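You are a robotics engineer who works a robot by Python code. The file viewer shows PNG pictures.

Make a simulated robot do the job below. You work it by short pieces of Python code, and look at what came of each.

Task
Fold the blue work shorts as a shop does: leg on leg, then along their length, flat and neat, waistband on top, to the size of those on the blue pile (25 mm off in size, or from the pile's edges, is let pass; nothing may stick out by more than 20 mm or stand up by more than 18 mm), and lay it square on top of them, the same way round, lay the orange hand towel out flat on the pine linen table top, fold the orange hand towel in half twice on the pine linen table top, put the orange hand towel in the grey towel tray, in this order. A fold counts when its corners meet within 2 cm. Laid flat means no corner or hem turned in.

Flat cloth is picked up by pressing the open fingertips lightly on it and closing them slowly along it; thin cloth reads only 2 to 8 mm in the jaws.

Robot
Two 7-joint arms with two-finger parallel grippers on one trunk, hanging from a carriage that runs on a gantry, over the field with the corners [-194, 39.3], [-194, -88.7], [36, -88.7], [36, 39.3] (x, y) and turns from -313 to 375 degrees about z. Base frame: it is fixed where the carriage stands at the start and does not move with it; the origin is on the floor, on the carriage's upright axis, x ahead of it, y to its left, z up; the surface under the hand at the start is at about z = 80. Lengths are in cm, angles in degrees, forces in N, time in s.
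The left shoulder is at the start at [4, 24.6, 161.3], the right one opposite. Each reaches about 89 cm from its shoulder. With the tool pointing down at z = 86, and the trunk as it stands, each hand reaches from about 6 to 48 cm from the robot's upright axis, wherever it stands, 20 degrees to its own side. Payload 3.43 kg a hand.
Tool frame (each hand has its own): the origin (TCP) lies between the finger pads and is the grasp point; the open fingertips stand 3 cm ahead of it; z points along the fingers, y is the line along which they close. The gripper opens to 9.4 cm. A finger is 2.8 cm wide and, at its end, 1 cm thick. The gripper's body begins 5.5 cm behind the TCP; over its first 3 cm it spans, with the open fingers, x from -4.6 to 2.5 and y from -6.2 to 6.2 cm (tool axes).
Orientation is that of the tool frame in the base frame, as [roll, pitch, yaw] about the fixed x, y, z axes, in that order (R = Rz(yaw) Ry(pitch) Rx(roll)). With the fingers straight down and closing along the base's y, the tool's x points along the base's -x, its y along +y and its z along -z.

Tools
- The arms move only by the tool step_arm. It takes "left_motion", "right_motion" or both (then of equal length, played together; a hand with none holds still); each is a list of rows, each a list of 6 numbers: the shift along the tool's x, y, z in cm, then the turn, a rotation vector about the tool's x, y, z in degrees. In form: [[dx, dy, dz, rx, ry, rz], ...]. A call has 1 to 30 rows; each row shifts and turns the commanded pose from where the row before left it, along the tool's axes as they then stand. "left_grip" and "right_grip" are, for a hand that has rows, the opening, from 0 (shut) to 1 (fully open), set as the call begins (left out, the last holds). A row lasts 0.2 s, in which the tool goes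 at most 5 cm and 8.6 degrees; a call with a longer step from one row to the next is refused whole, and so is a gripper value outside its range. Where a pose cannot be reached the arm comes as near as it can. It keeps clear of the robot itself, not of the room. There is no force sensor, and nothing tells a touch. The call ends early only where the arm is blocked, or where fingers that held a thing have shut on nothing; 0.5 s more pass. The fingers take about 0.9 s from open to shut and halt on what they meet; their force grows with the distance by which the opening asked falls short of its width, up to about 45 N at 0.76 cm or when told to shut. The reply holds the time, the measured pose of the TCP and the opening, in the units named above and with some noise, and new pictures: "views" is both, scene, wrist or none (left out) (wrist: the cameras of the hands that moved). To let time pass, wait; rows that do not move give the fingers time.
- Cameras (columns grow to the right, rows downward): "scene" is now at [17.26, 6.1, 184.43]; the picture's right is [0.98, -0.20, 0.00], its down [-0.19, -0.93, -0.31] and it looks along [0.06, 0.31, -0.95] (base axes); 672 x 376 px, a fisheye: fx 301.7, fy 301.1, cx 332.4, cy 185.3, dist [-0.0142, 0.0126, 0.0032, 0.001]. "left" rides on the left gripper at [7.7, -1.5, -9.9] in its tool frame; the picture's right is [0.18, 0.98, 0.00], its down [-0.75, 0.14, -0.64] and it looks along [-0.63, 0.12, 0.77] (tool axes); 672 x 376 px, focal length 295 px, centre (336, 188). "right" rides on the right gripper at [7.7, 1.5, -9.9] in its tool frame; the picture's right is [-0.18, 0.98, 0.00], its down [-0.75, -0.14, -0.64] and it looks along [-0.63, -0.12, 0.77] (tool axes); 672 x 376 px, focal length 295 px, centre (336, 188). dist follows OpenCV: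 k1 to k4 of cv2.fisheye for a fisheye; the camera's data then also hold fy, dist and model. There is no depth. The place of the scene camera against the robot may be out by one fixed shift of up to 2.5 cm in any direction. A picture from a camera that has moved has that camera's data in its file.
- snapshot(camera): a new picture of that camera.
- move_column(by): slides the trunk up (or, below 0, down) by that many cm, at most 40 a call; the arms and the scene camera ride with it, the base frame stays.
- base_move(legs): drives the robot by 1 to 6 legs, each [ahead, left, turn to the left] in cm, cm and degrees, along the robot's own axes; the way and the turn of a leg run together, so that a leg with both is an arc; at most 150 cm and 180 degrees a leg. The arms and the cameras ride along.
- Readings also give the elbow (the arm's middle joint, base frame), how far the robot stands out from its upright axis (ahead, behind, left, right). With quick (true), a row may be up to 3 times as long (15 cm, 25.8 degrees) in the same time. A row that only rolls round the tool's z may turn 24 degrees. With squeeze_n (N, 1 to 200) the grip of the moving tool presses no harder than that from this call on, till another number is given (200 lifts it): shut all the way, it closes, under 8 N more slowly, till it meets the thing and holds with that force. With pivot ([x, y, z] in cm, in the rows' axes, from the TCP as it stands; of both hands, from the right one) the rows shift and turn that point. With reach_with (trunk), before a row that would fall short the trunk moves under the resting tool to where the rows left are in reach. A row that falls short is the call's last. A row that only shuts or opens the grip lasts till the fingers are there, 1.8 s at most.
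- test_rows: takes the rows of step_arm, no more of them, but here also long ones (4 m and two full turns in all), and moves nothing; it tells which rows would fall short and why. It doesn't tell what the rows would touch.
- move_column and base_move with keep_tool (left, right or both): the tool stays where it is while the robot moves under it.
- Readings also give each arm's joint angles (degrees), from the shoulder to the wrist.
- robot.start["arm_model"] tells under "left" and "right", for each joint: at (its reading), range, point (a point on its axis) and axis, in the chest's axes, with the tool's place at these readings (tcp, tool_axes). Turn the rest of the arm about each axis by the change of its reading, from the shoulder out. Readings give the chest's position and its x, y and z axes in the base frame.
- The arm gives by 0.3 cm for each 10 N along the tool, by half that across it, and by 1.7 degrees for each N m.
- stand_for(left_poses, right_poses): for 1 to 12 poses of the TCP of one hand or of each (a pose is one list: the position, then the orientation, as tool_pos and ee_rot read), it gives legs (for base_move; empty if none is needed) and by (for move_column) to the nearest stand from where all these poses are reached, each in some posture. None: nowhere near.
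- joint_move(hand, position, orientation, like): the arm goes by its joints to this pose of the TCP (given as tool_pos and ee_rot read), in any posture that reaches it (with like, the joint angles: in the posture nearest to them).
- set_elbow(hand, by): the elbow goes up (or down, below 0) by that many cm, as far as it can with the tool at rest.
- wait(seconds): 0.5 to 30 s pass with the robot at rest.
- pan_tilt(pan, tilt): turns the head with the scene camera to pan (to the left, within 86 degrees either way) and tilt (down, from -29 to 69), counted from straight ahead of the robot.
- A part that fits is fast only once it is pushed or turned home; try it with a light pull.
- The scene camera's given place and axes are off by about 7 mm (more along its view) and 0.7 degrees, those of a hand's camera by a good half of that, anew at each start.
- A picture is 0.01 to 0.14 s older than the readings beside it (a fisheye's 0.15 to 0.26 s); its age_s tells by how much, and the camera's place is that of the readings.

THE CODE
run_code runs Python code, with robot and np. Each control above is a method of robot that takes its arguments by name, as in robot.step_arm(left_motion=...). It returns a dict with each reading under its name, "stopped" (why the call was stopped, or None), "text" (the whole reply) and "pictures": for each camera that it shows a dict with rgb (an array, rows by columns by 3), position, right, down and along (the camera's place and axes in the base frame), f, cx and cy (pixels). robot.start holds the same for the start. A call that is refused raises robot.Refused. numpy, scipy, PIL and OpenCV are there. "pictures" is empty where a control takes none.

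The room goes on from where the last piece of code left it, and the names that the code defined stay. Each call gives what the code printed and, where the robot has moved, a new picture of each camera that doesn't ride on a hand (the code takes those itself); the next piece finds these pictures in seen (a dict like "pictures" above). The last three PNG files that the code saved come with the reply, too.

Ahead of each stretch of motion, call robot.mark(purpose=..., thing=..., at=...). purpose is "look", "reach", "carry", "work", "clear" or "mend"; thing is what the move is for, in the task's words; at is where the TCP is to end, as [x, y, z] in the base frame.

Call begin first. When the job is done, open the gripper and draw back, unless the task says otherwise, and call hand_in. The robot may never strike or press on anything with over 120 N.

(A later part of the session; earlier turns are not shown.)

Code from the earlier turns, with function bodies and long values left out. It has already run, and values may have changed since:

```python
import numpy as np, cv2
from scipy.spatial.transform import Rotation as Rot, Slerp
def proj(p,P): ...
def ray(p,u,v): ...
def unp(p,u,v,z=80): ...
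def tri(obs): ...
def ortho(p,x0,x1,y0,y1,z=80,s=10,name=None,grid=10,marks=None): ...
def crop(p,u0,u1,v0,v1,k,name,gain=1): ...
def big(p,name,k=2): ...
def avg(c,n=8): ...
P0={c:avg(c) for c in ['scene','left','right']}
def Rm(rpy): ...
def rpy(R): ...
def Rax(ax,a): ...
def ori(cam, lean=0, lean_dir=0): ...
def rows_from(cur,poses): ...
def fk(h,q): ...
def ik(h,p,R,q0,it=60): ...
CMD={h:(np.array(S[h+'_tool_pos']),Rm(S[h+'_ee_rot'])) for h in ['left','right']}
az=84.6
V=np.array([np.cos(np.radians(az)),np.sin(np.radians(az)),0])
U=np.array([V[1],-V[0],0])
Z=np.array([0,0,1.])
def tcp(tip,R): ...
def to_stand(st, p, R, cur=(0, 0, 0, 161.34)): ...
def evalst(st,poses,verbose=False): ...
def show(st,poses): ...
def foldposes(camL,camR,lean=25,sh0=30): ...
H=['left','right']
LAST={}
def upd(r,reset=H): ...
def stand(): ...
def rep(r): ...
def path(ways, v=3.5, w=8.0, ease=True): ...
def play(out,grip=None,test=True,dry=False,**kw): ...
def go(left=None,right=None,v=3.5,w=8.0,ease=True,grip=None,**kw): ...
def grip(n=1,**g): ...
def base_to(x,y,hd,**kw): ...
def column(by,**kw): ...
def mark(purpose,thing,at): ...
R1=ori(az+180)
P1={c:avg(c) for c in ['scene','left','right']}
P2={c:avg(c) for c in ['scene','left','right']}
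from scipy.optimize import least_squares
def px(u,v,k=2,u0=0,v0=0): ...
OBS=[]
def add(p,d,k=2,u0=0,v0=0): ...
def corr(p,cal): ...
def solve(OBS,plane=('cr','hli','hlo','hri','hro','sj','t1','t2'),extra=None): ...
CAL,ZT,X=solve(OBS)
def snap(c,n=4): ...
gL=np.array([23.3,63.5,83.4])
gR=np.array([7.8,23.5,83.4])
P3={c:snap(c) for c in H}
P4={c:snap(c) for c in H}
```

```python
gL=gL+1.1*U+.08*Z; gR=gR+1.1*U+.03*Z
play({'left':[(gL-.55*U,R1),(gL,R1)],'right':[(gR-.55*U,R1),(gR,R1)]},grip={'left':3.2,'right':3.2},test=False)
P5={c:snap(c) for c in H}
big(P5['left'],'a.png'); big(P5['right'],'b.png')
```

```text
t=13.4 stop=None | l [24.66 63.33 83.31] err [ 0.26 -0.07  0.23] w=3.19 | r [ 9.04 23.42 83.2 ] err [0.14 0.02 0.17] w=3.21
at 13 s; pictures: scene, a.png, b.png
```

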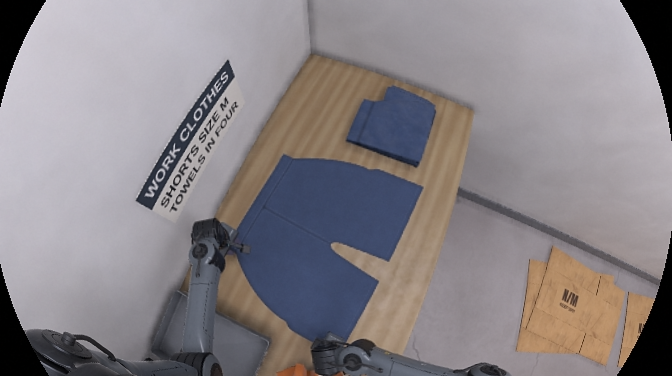

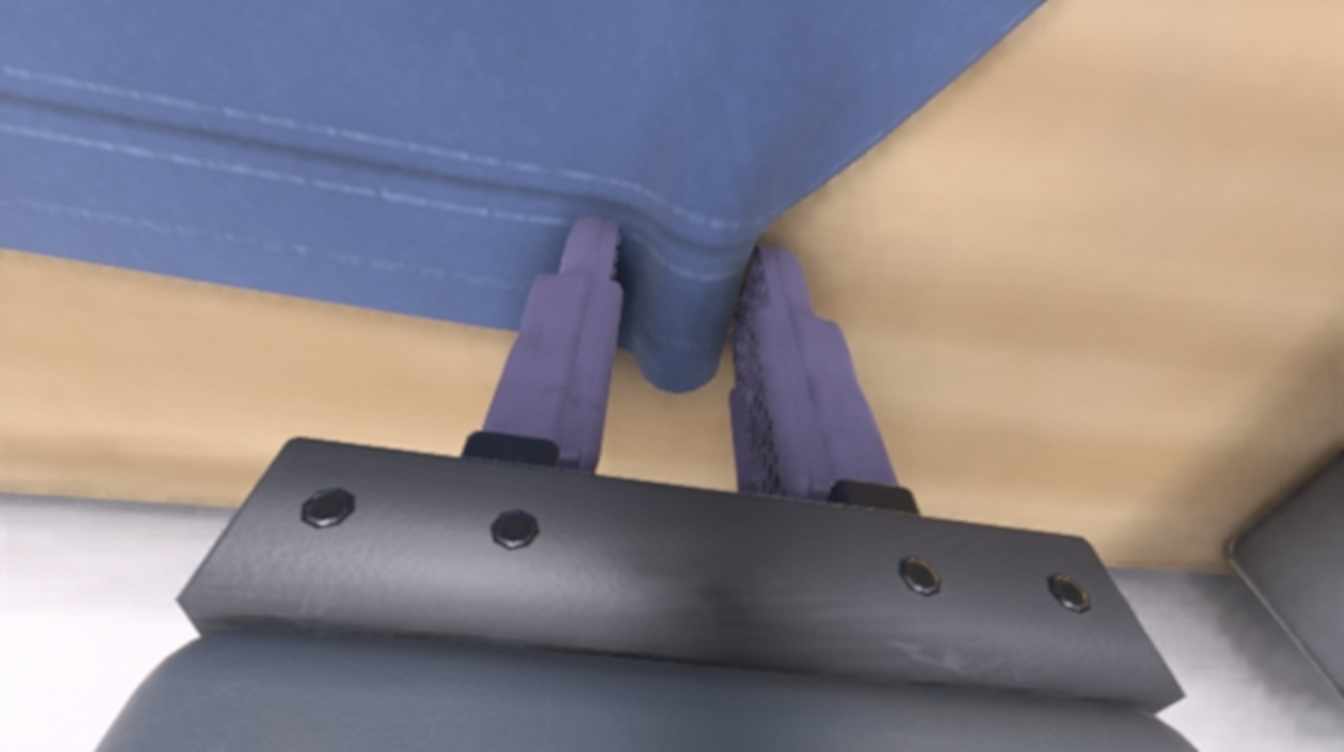

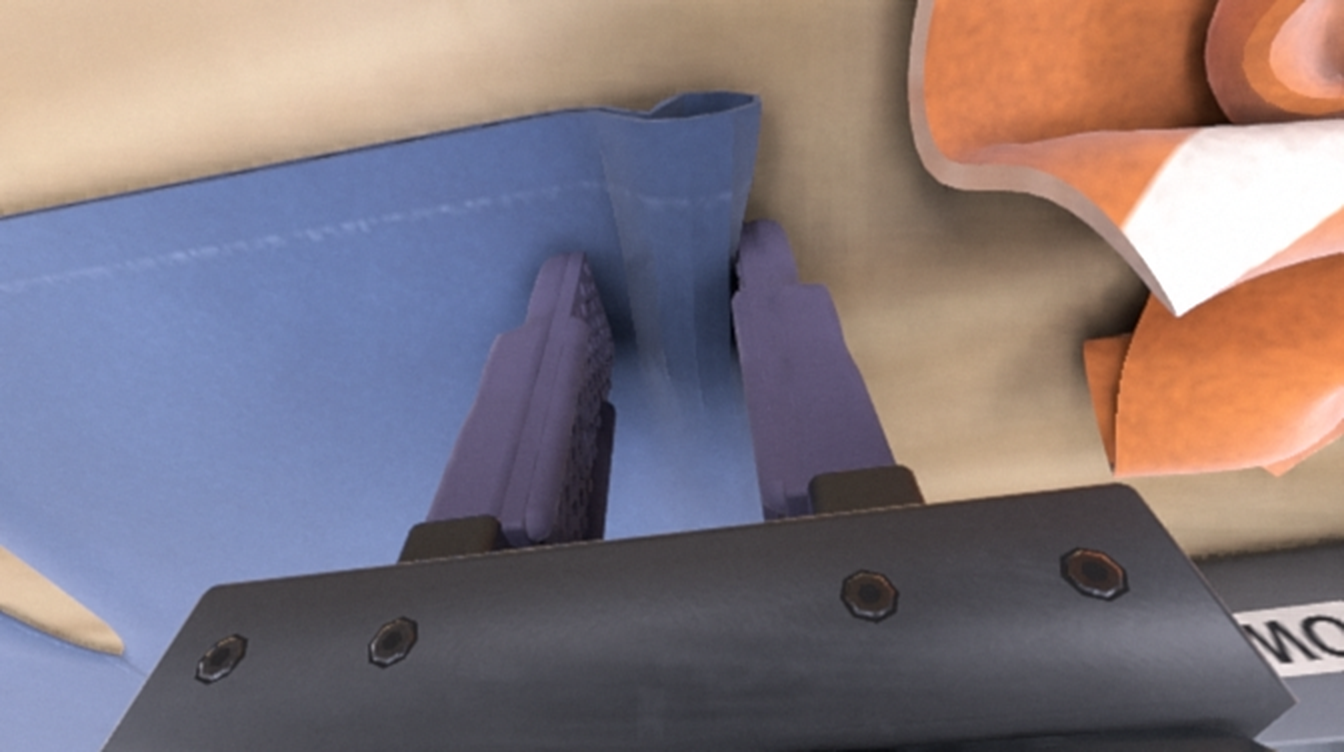

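```python
gL=gL+1.2*U+.08*Z; gR=gR+1.2*U+.06*Z
play({'left':[(gL-.6*U,R1),(gL,R1),(gL,R1)],'right':[(gR-.6*U,R1),(gR,R1),(gR,R1)]},grip={'left':0,'right':0},test=False)
P6={c:snap(c) for c in H}
big(P6['left'],'a.png'); big(P6['right'],'b.png')
```

```text
t=14.8 stop=None | l [25.77 63.25 83.51] err [ 0.18 -0.03  0.35] w=0.78 | r [10.22 23.21 83.25] err [ 0.13 -0.07  0.16] w=0.78
at 15 s; pictures: scene, a.png, b.png
```

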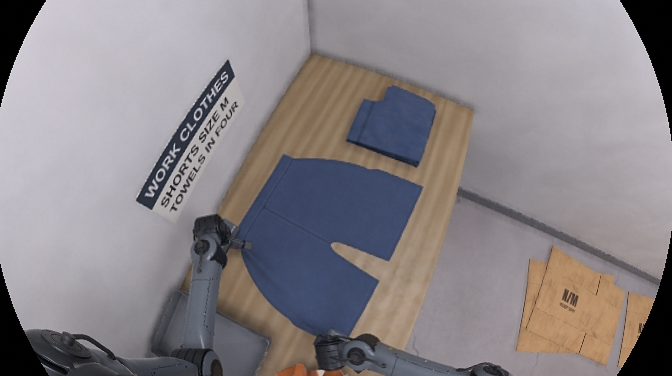

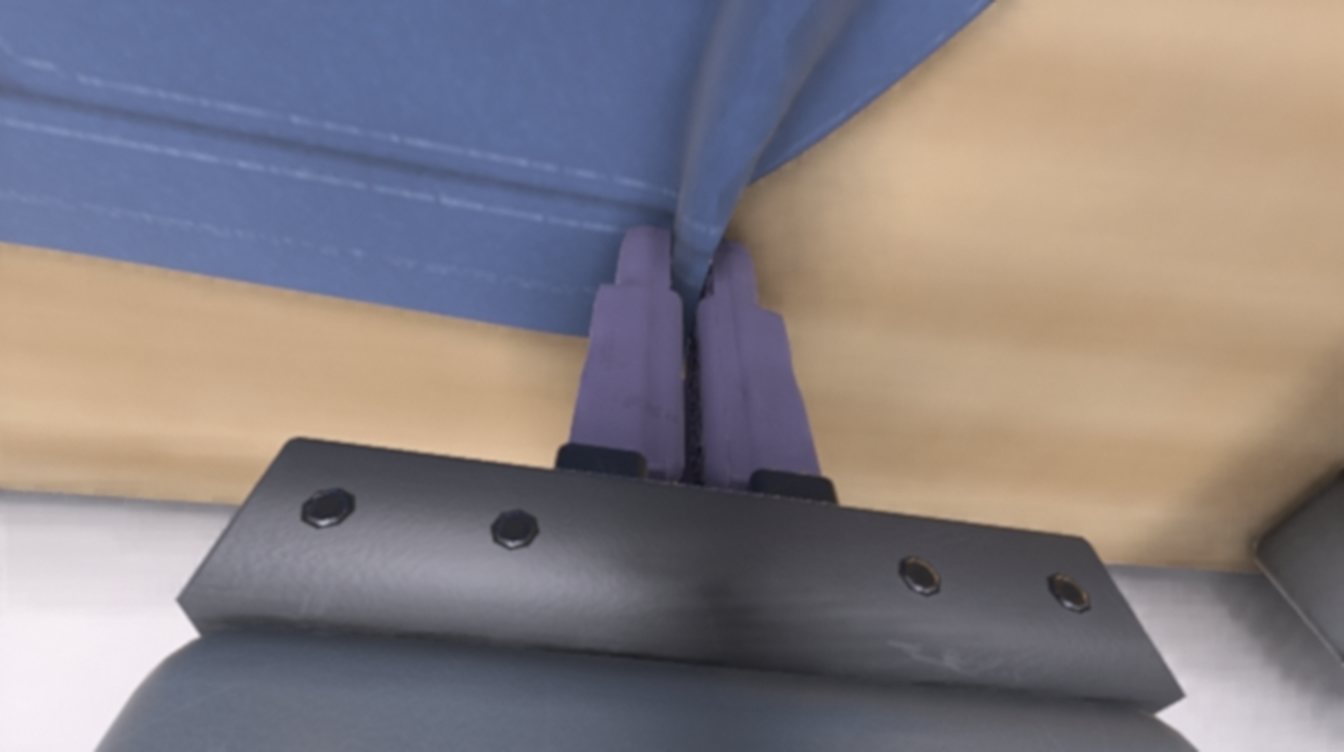

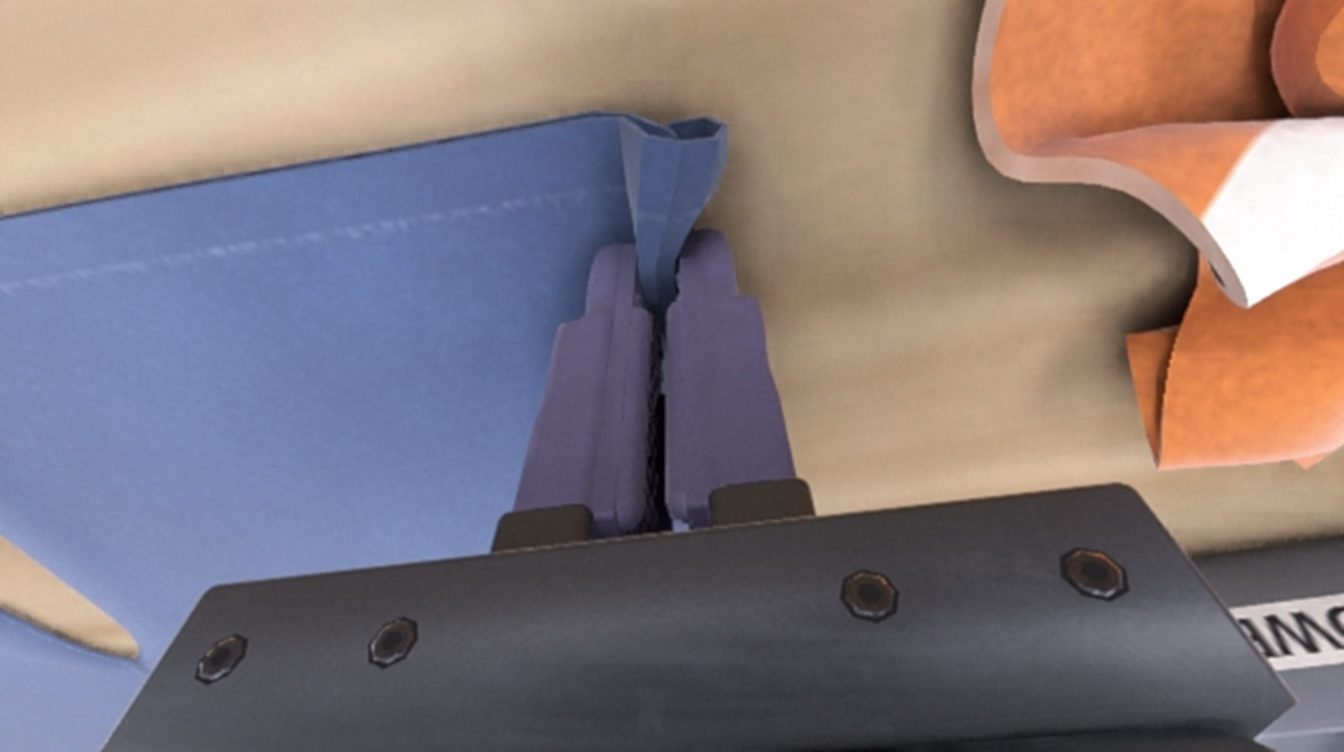

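```python
C=np.array([38.29,35.22,80.0])
def uv(p): d=np.asarray(p)-C; return np.round([d@U,d@V,d[2]],2)
def W(u,v,h): return C+u*U+v*V+h*Z
print(uv(CMD['left'][0]),uv(CMD['right'][0]), [uv(X[k]) for k in ['wl','wr','hlo','hro','hli','hri','sj']])
def pose(u,v,h,yaw=0,ln=0):
    R=ori(az+180+yaw,ln,az-90+yaw); return (tcp(W(u,v,h),R),R)
upL=[pose(-15,26.75,2.5),pose(-13.2,26.75,6.8,-4),pose(-10,26.75,10.6,-7.6)]
upR=[pose(-26.5,-14.5,4),pose(-22.8,-14.3,13,-4),pose(-15.5,-14.2,21,-7.6)]
go(left=upL,right=upR,dry=True)
cen=W(0,26.75+10/np.tan(np.radians(7.64)),0); A=Rax(Z,15.28); s0=stand()
b=A@(np.array([s0[0],s0[1],0])-cen)+cen; st2=(b[0],b[1],s0[2]+15.28,s0[3]); print(st2)
for ln,dz in [(25,0),(30,0),(35,0),(40,-6)]:
    dnL=[pose(10,26.75,10.6,7.6),pose(13.5,26.75,6.5,3,ln*.6),pose(15,26.75,1.5,0,ln),pose(20,26.75,3,0,ln)]
    dnR=[pose(15.5,-14.2,21,7.6),pose(23.5,-14.4,12,3,ln*.6),pose(26.8,-14.6,1.5,0,ln),pose(32,-14.6,3,0,ln)]
    s2=(st2[0],st2[1],st2[2],st2[3]+dz)
    r=robot.test_rows(left_motion=rows_from(CMD['left'],[to_stand(s2,*p,cur=s0) for p in dnL]),right_motion=rows_from(CMD['right'],[to_stand(s2,*p,cur=s0) for p in dnR]))
    print(ln,dz,r['text'])
```

```text
[-15.28  26.74   3.16] [-26.95 -14.54   3.09] [array([-19.73,  29.08,   0.72]), array([19.34, 29.32,  1.6 ]), array([-31.91, -19.26,   0.51]), array([ 31.96, -19.12,   0.44]), array([ -3.45, -18.97,   0.38]), array([  3.51, -19.16,   0.51]), array([ 0.07, 24.88,  0.77])]
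8 rows: every row is in reach
(np.float64(31.07395341874489), np.float64(15.949671426029951), np.float64(23.31043789215999), 151.4)
25 0 every row is in reach
30 0 every row is in reach
35 0 left hand would fall short: row 4 (row 4: the arm is stretched; short by 4.8 cm and 0.0 degrees; the last pose is in reach with the trunk moved by -15.0 cm; with reach_with the robot looks for a place from which the rows are in reach)
40 -6 every row is in reach
at 15 s; pictures: scene
```

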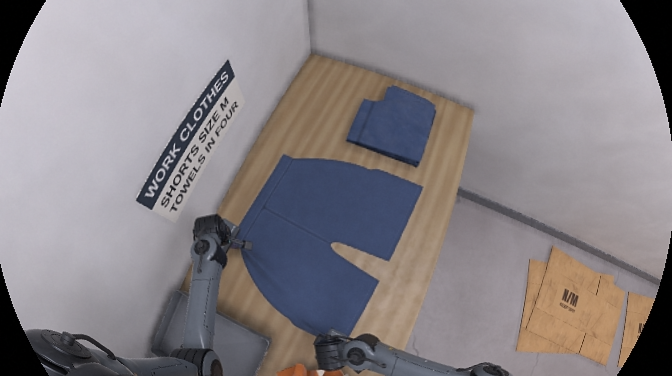

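```python
mark('work','blue work shorts',dnR[2][0])
go(left=upL,right=upR,v=2.5)
P7={c:snap(c) for c in H}
big(P7['left'],'a.png'); big(P7['right'],'b.png')
```

```text
t=18.8 stop=None | l [30.81 62.7  93.53] err [-0.04 -0.09 -0.07] w=0.50 | r [ 21.53  22.43 104.07] err [ 0.01 -0.11  0.07] w=0.71
at 19 s; pictures: scene, a.png, b.png
```

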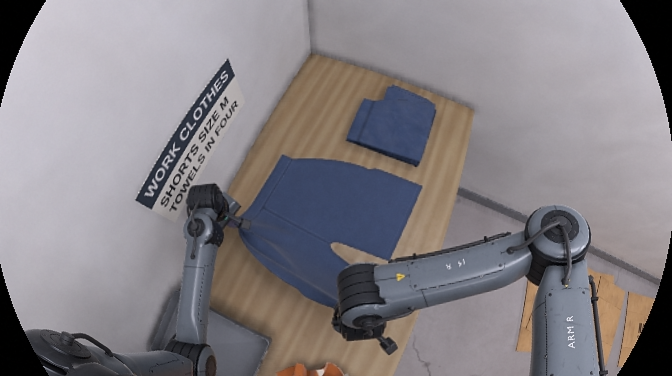

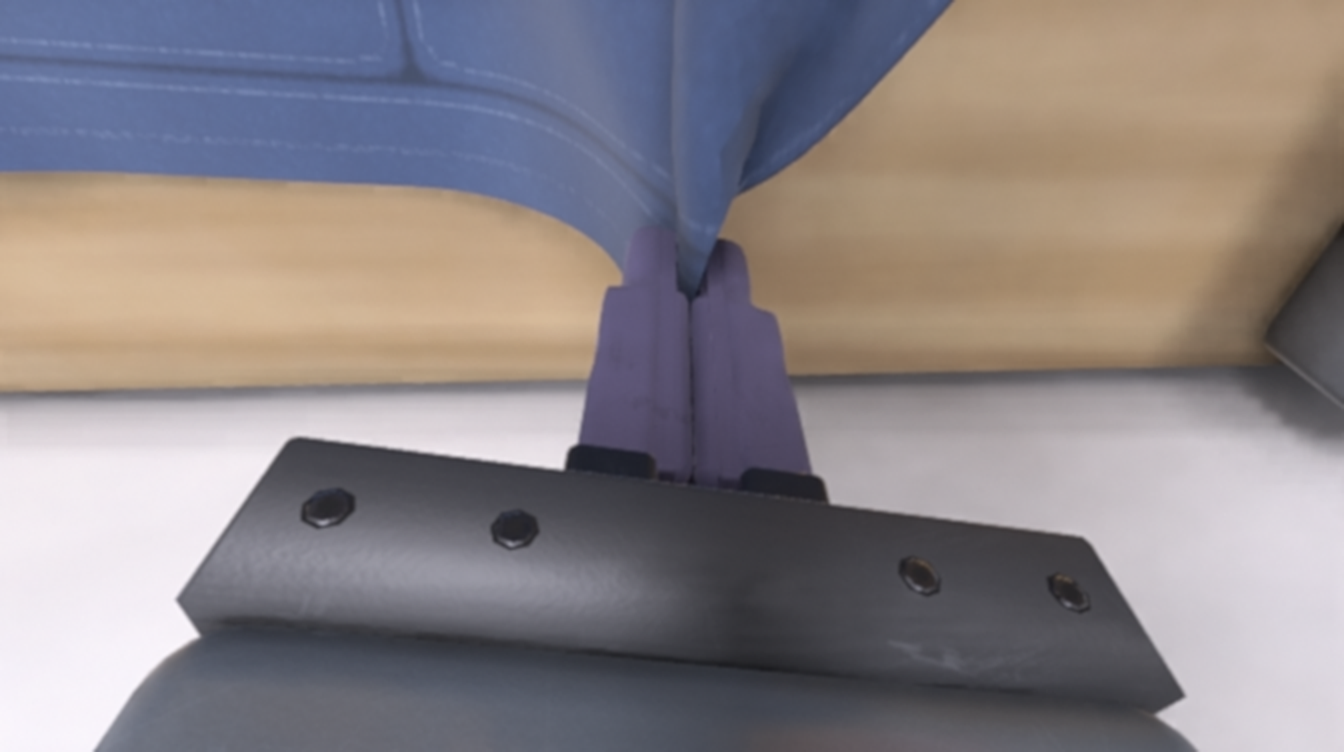

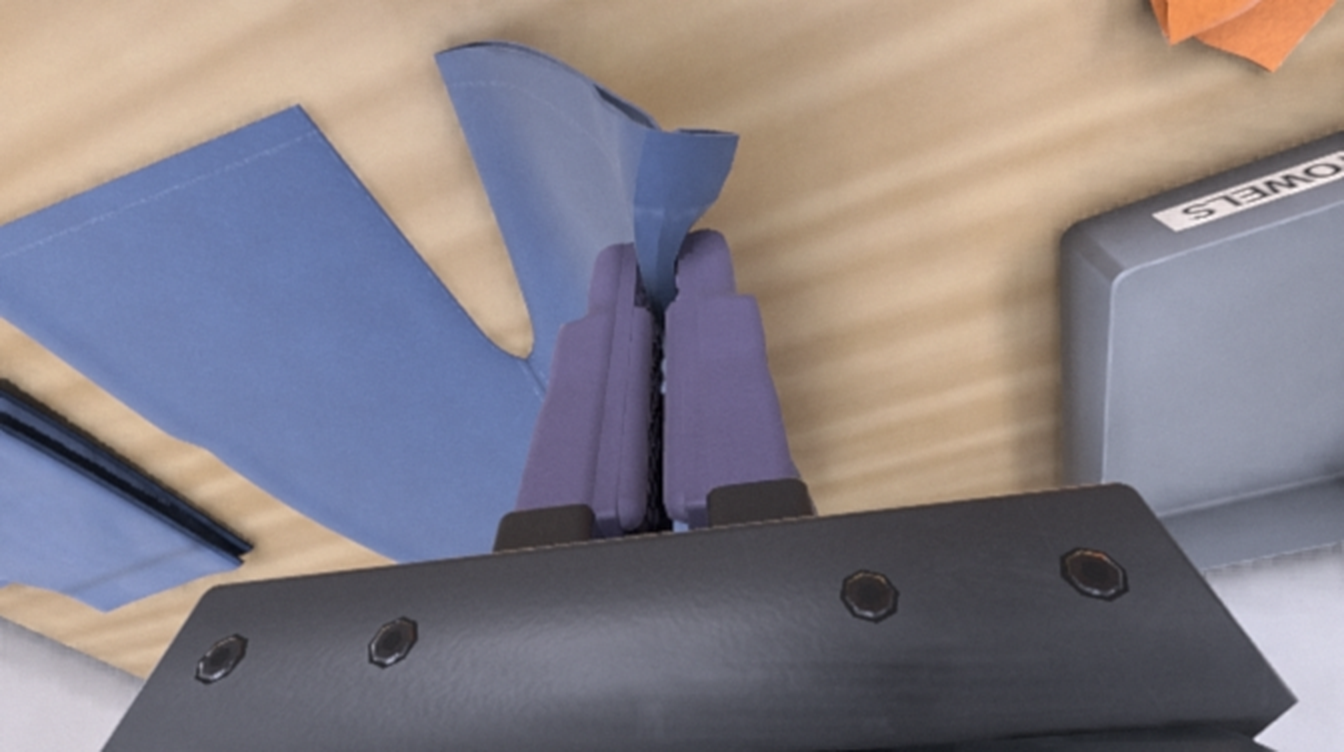

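```python
base_to(st2[0],st2[1],st2[2])
P8={c:snap(c) for c in H+['scene']}
big(P8['left'],'a.png'); big(P8['right'],'b.png')
ortho(P8['scene'],10,110,0,75,80.4,11,'c.png',marks=[X[k] for k in ['wr','hro','hri','cr']])
print(uv(CMD['left'][0]),uv(CMD['right'][0]))
```

```text
t=21.7 stop=None | l [51.65 60.72 93.54] err [0. 0. 0.] w=0.50 | r [ 52.94  19.39 104.03] err [0. 0. 0.] w=0.71
stand [ 31.6  16.   22.9 151.2]
[10.9  26.64 13.54] [ 16.07 -14.38  24.03]
at 23 s; pictures: scene, a.png, b.png, c.png
```

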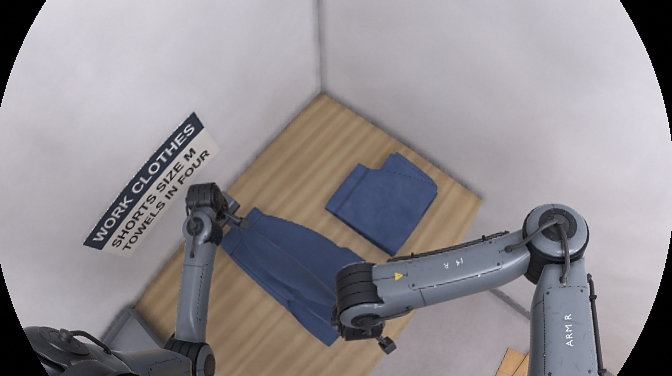

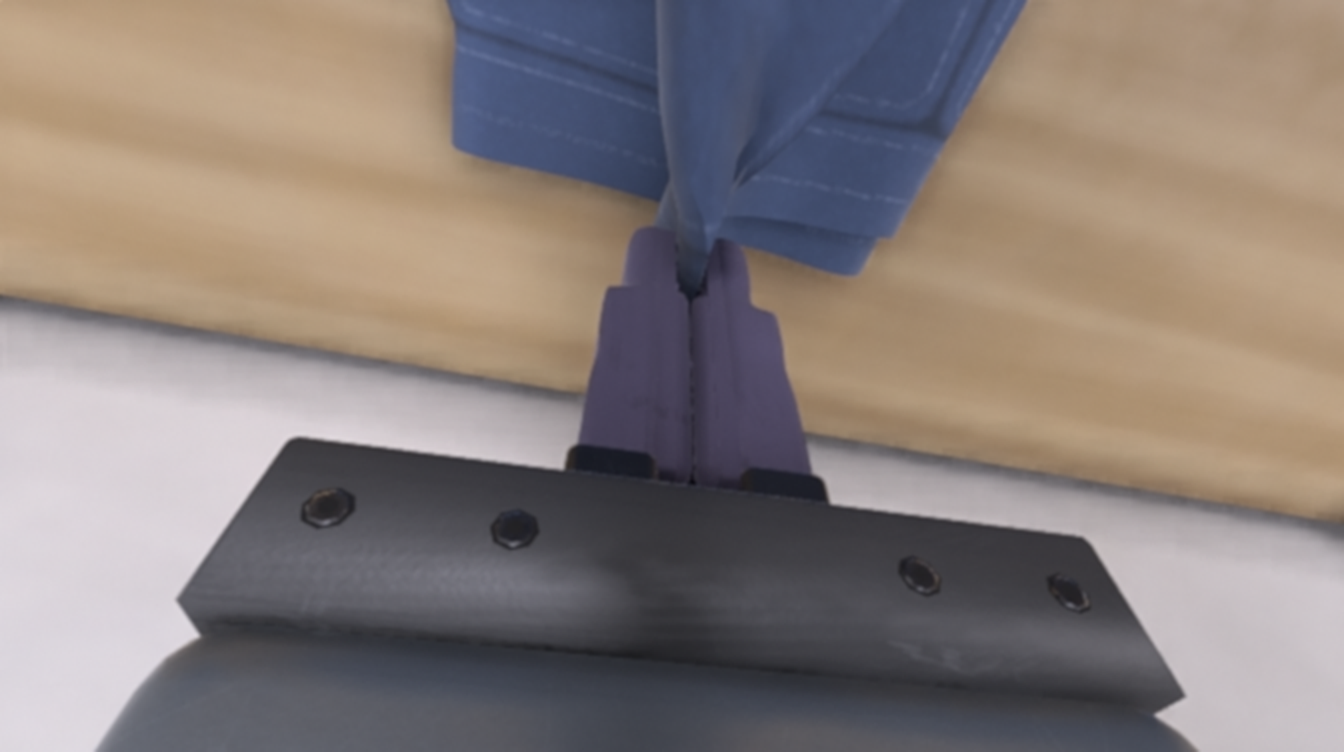

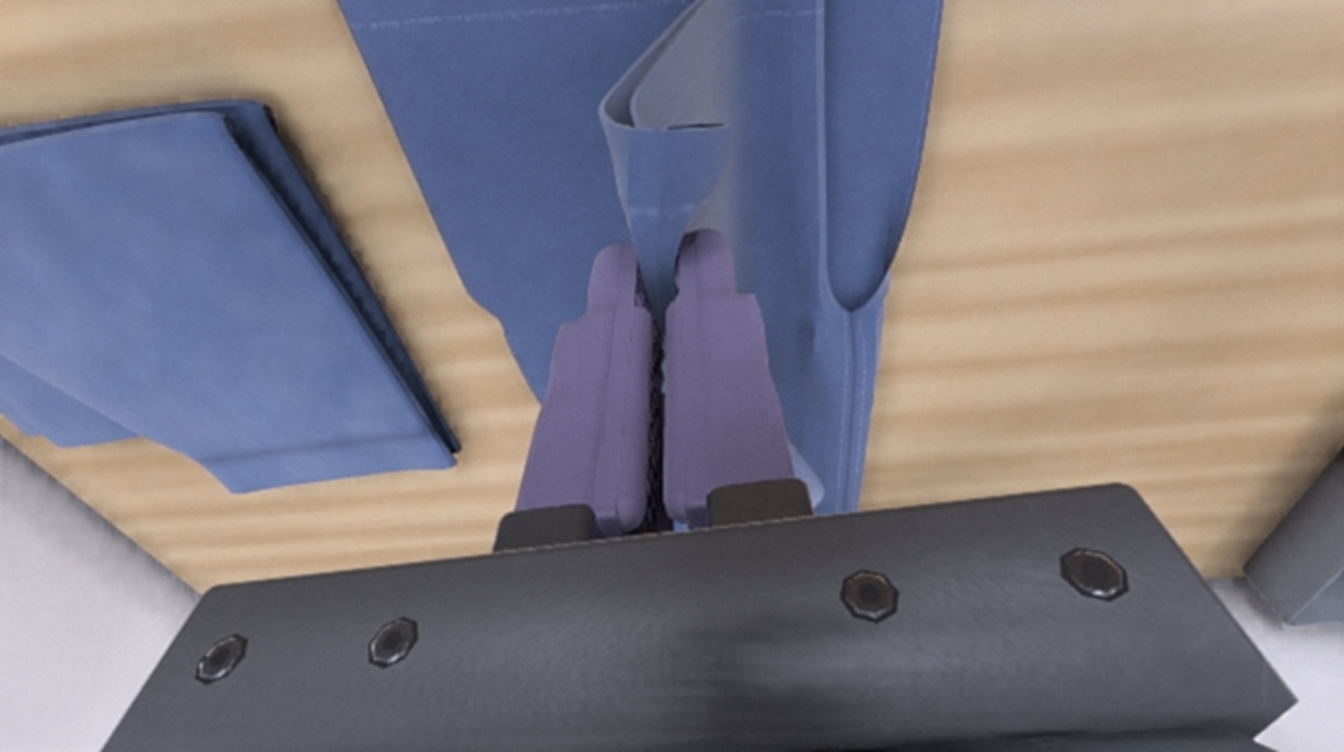

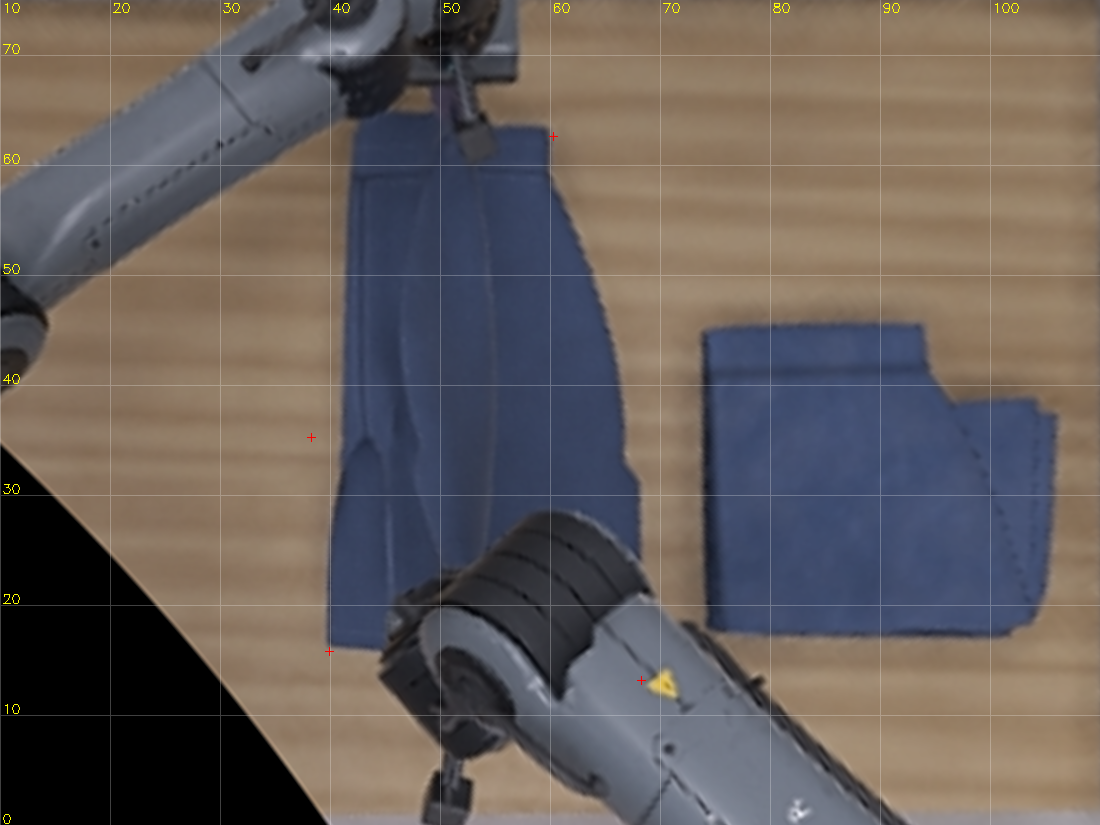

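```python
print('wr',uv(unp(P8['left'],*px(453,148),81.0)),uv(unp(P8['left'],*px(456,22),81.0)), 'top edge',uv(unp(P8['left'],*px(640,195),80.6)))
for q in [(340,3),(400,135),(470,295),(500,322)]: print(uv(unp(P8['right'],*px(*q),80.6)))
dnL=[pose(12.3,26.9,6.0,4,18),pose(13.3,27.0,2.2,0,32)]
dnR=[pose(21.5,-14.2,11,4,18),pose(24.8,-14.2,2.2,0,32)]
mark('work','blue work shorts',dnR[-1][0])
go(left=dnL,right=dnR,v=2.5,w=5)
P9={c:snap(c) for c in H+['scene']}
big(P9['left'],'a.png'); big(P9['right'],'b.png')
ortho(P9['scene'],20,90,5,75,80.8,14,'c.png',marks=[X[k] for k in ['wr','hro','hri','cr']])
```

```text
wr [19.11 29.27  1.  ] [19.36 25.    1.  ] top edge [11.85 28.99  0.6 ]
[ 31.56 -18.23   0.6 ]
[ 30.87 -12.07   0.6 ]
[29.89 -1.84  0.6 ]
[28.46  0.38  0.6 ]
t=25.9 stop=None | l [55.59 60.82 84.77] err [-0.06  0.12  0.03] w=0.50 | r [63.18 18.68 84.67] err [-0.05  0.08 -0.07] w=0.71
at 26 s; pictures: scene, a.png, b.png, c.png
```

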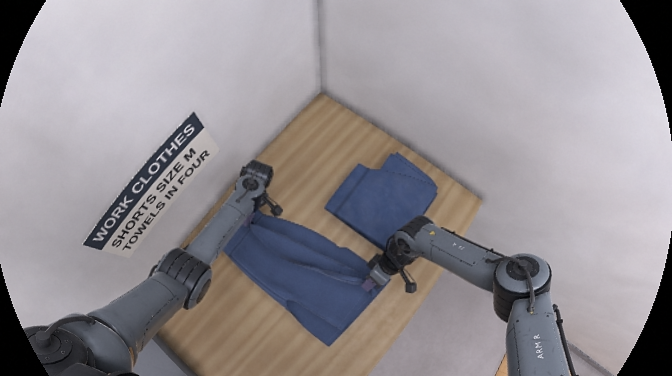

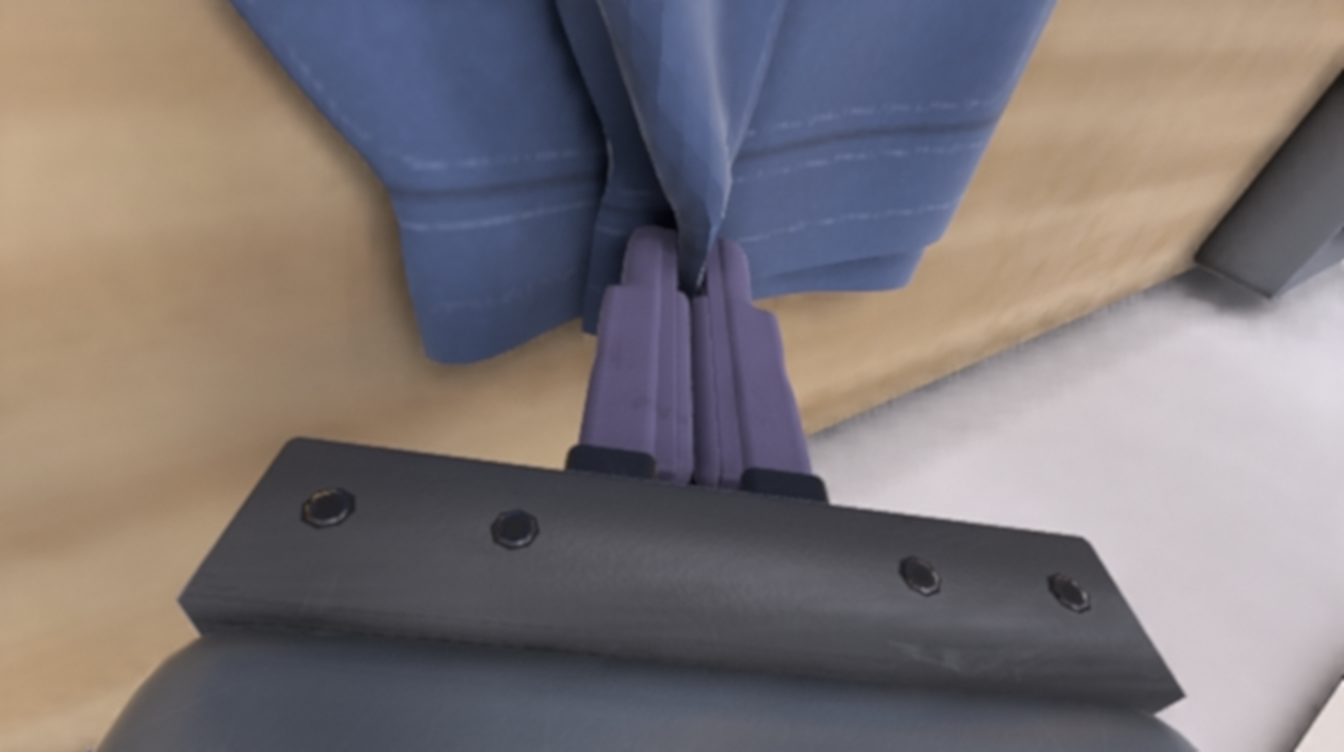

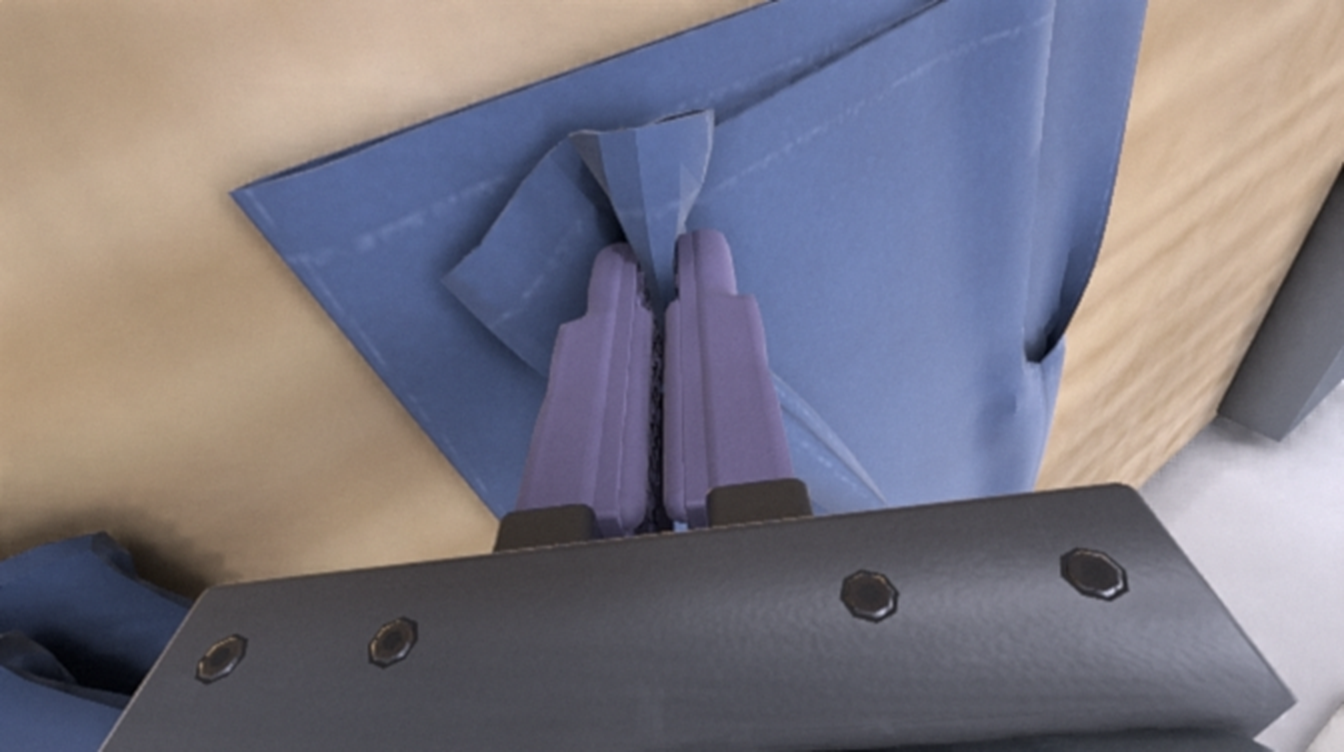

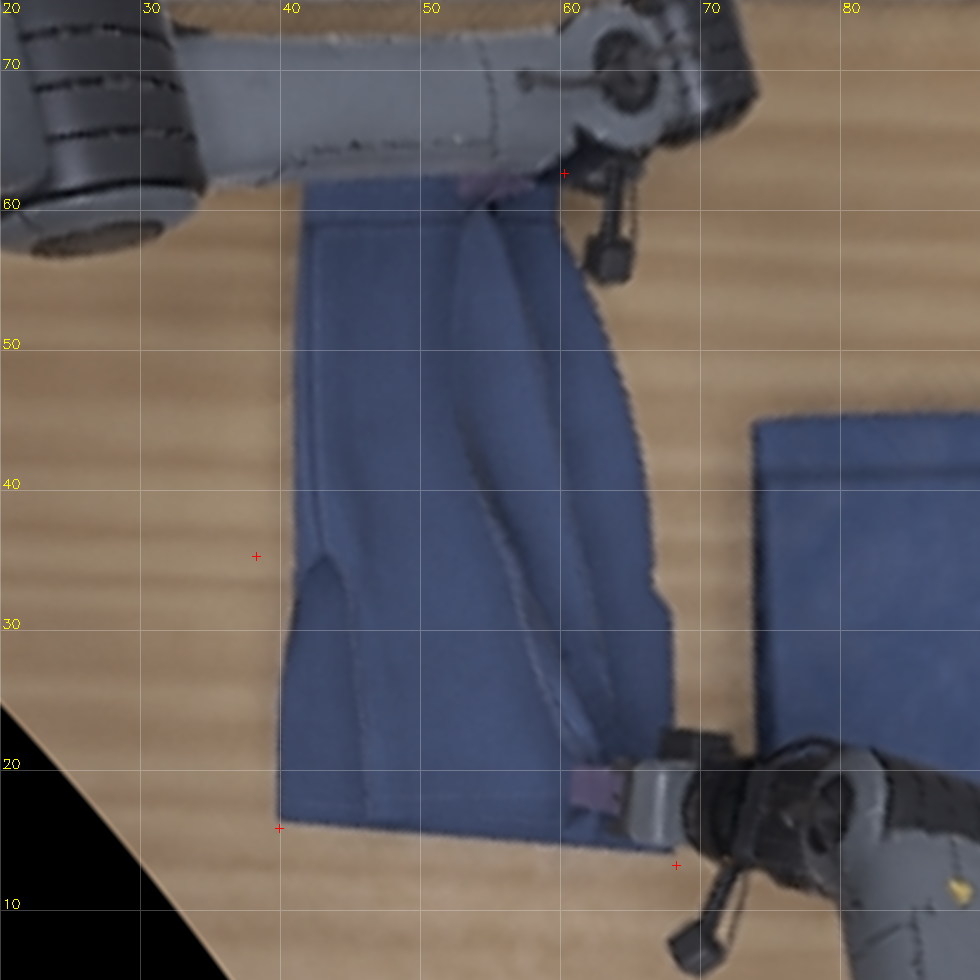

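```python
def seq(ln=35):
    L=[pose(13.3,27,2.2,0,32),pose(8,26.9,8.5,0,10),pose(-1.5,26.8,13.6),pose(7,26.8,7.3,0,10),pose(13.3,27,1.6,0,ln),pose(21,27,2,0,ln*.6)]
    R=[pose(24.8,-14.2,2.2,0,32),pose(13,-14.2,17,0,5),pose(-1.5,-14.3,25.3),pose(7,-14.3,19,0,0),pose(25,-14.3,1.6,0,ln),pose(33,-14.3,2,0,ln*.6)]
    return list(zip(L,R))
def evalst(st,poses,q0=None):
    sc=[]
    for i,h in enumerate(H):
        q=LAST[h+'_joint angles']
        for ps in poses:
            if ps[i] is None: continue
            p,R=to_stand(st,*ps[i],cur=(0,0,0,0)); q,e,pts=ik(h,p,R,q)
            if e>.3: return -e
            w=pts[5]; ext=70-np.linalg.norm(w-pts[1])
            d=np.linalg.norm(np.maximum(np.abs(w)-[10,15,21],0))
            sc.append(min(ext*2,d-6))
    return min(sc)
res=[]
for hd in [0,10,23,35,50]:
  for x in [16,20,24,28,32]:
    for y in [0,6,12,18,24]:
      for z in [147,151.2]:
        res.append((round(float(evalst((x,y,hd,z),seq(30))),1),x,y,hd,z))
print(sorted(res)[::-1][:20])
```

```text
[(-0.3, 24, 24, 23, 151.2), (-0.3, 24, 24, 0, 147), (-0.4, 32, 24, 50, 147), (-0.4, 32, 24, 10, 151.2), (-0.4, 28, 18, 10, 147), (-0.4, 16, 18, 10, 147), (-0.5, 32, 12, 0, 147), (-0.5, 28, 12, 23, 151.2), (-0.5, 24, 12, 23, 147), (-0.5, 20, 24, 23, 147), (-0.6, 24, 12, 10, 147), (-0.7, 28, 24, 0, 151.2), (-0.7, 24, 24, 35, 147), (-0.8, 32, 24, 0, 151.2), (-0.8, 28, 18, 0, 147), (-0.8, 28, 12, 23, 147), (-0.8, 16, 6, 0, 147), (-0.9, 28, 24, 35, 151.2), (-0.9, 24, 18, 23, 147), (-1.0, 28, 18, 23, 151.2)]
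at 26 s; pictures: none, as the robot has not moved
```

```python
def teststand(st,poses,short=True):
    s0=stand(); a={}
    for i,h in enumerate(H):
        if poses[0][i] is not None: a[h+'_motion']=rows_from(CMD[h],[to_stand(st,*p[i],cur=s0) for p in poses])
    t=robot.test_rows(**a)['text']
    if short:
        import re
        t=' / '.join(re.findall(r'(?:left|right) hand would fall short: [^(]*\([^;]*;[^;]*',t)) or t
        t=t.replace('hand would fall short','').replace('the arm ','')
    return t
for st in [(22,22,10,151.2),(22,18,23,151.2),(22,18,23,147),(25,20,23,151.2),(25,12,35,149),(28,20,10,151.2),(18,22,10,146)]:
    print(st,teststand(st,seq(30)))
```

```text
(22, 22, 10, 151.2) right : row 2, 3, 4, 5 (row 2: would meet the robot's body; short by 11.8 cm and 16.0 degrees
(22, 18, 23, 151.2) left : row 1, 5, 6 (row 1: is stretched; short by 4.1 cm and 0.0 degrees
(22, 18, 23, 147) left : row 6 (row 6: is stretched; short by 1.3 cm and 2.0 degrees
(25, 20, 23, 151.2) left : row 6 (row 6: is stretched; short by 2.5 cm and 4.0 degrees / right : row 3 (row 3: would meet the robot's body; short by 1.5 cm and 0.0 degrees
(25, 12, 35, 149) left : row 1, 2, 5, 6 (row 1: is stretched; short by 9.1 cm and 6.0 degrees / right : row 3 (row 3: joint 5, 7 at its end (1 is at the shoulder); short by 1.3 cm and 1.0 degrees
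(28, 20, 10, 151.2) right : row 3 (row 3: would meet the robot's body; short by 3.2 cm and 1.0 degrees
(18, 22, 10, 146) right : row 2, 3, 4, 5 (row 2: would meet the robot's body; short by 15.6 cm and 21.0 degrees
at 26 s; pictures: scene
```

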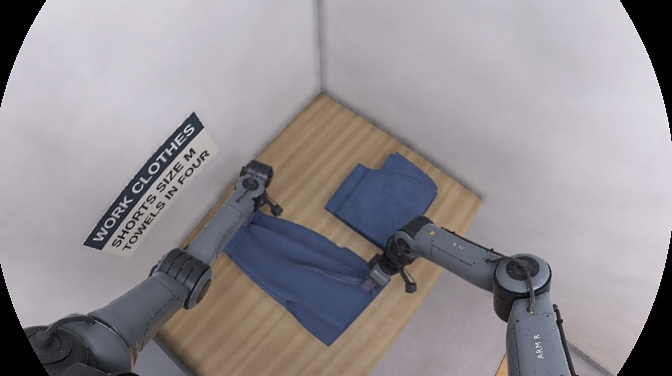

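```python
def seq(ln=30):
    L=[pose(13.3,27,2.2,0,32),pose(8,26.9,8.5,0,10),pose(-1.5,26.8,13.6),pose(7,26.8,7.3,0,10),pose(13.3,27,1.6,0,ln),pose(21,27,2,0,5)]
    R=[pose(24.8,-14.2,2.2,0,32),pose(13,-14.2,17,0,5),pose(-1.5,-14.3,25.0),pose(7,-14.3,19,0,0),pose(25,-14.3,1.6,0,ln),pose(33,-14.3,2,0,10)]
    return list(zip(L,R))
for st in [(24,21,20,151.2),(24,23,20,151.2),(23,23,23,151.2),(24,20,17,151.2),(25,19,17,151.2),(25,18,14,151.2),(24,25,26,151.2)]:
    print(st,teststand(st,seq(30)))
```

```text
(24, 21, 20, 151.2) right : row 3 (row 3: would meet the robot's body; short by 0.7 cm and 0.0 degrees
(24, 23, 20, 151.2) right : row 3 (row 3: would meet the robot's body; short by 1.1 cm and 0.0 degrees
(23, 23, 23, 151.2) left : row 1, 5 (row 1: is stretched; short by 1.4 cm and 0.0 degrees / right : row 3 (row 3: would meet the robot's body; short by 0.5 cm and 0.0 degrees
(24, 20, 17, 151.2) right : row 3 (row 3: would meet the robot's body; short by 0.4 cm and 0.0 degrees
(25, 19, 17, 151.2) right : row 3 (row 3: would meet the robot's body; short by 1.1 cm and 0.0 degrees
(25, 18, 14, 151.2) right : row 3 (row 3: would meet the robot's body; short by 0.9 cm and 0.0 degrees
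(24, 25, 26, 151.2) left : row 1, 5 (row 1: is stretched; short by 1.3 cm and 0.0 degrees / right : row 3 (row 3: would meet the robot's body; short by 1.7 cm and 1.0 degrees
at 26 s; pictures: scene
```

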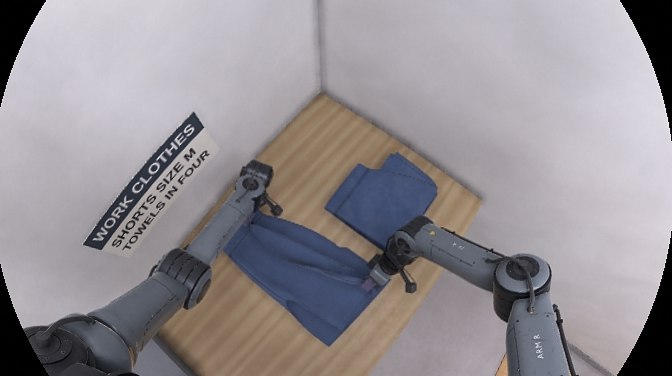

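```python
st=(22.5,20,15,151.2); t=teststand(st,seq(30)); print(t)
if 'every row' in t:
    mark('mend','blue work shorts',seq()[2][1][0])
    base_to(*st[:3],keep_tool='both')
    upL=[pose(8,26.9,8.8,0,15),pose(2.5,26.8,12.8,0,4),pose(-1.5,26.8,13.6)]
    upR=[pose(14.5,-14.2,15.5,0,12),pose(5,-14.3,23.8,0,2),pose(-1.5,-14.3,25.0)]
    go(left=upL,right=upR,v=2.8)
    P10={c:snap(c) for c in H+['scene']}
    big(P10['left'],'a.png'); big(P10['right'],'b.png')
    ortho(P10['scene'],20,90,5,75,80.8,14,'c.png',marks=[X[k] for k in ['wr','hro','hri','cr']])
```

```text
every row is in reach
t=28.8 stop=None | l [55.56 60.74 84.73] err [0. 0. 0.] w=0.50 | r [63.26 18.62 84.66] err [0. 0. 0.] w=0.69
stand [ 22.6  19.9  15.1 151.3]
t=32.9 stop=None | l [39.47 61.98 96.67] err [ 0.15 -0.06  0.07] w=0.50 | r [ 35.48  21.17 108.01] err [0.03 0.05 0.01] w=0.71
at 34 s; pictures: scene, a.png, b.png, c.png
```

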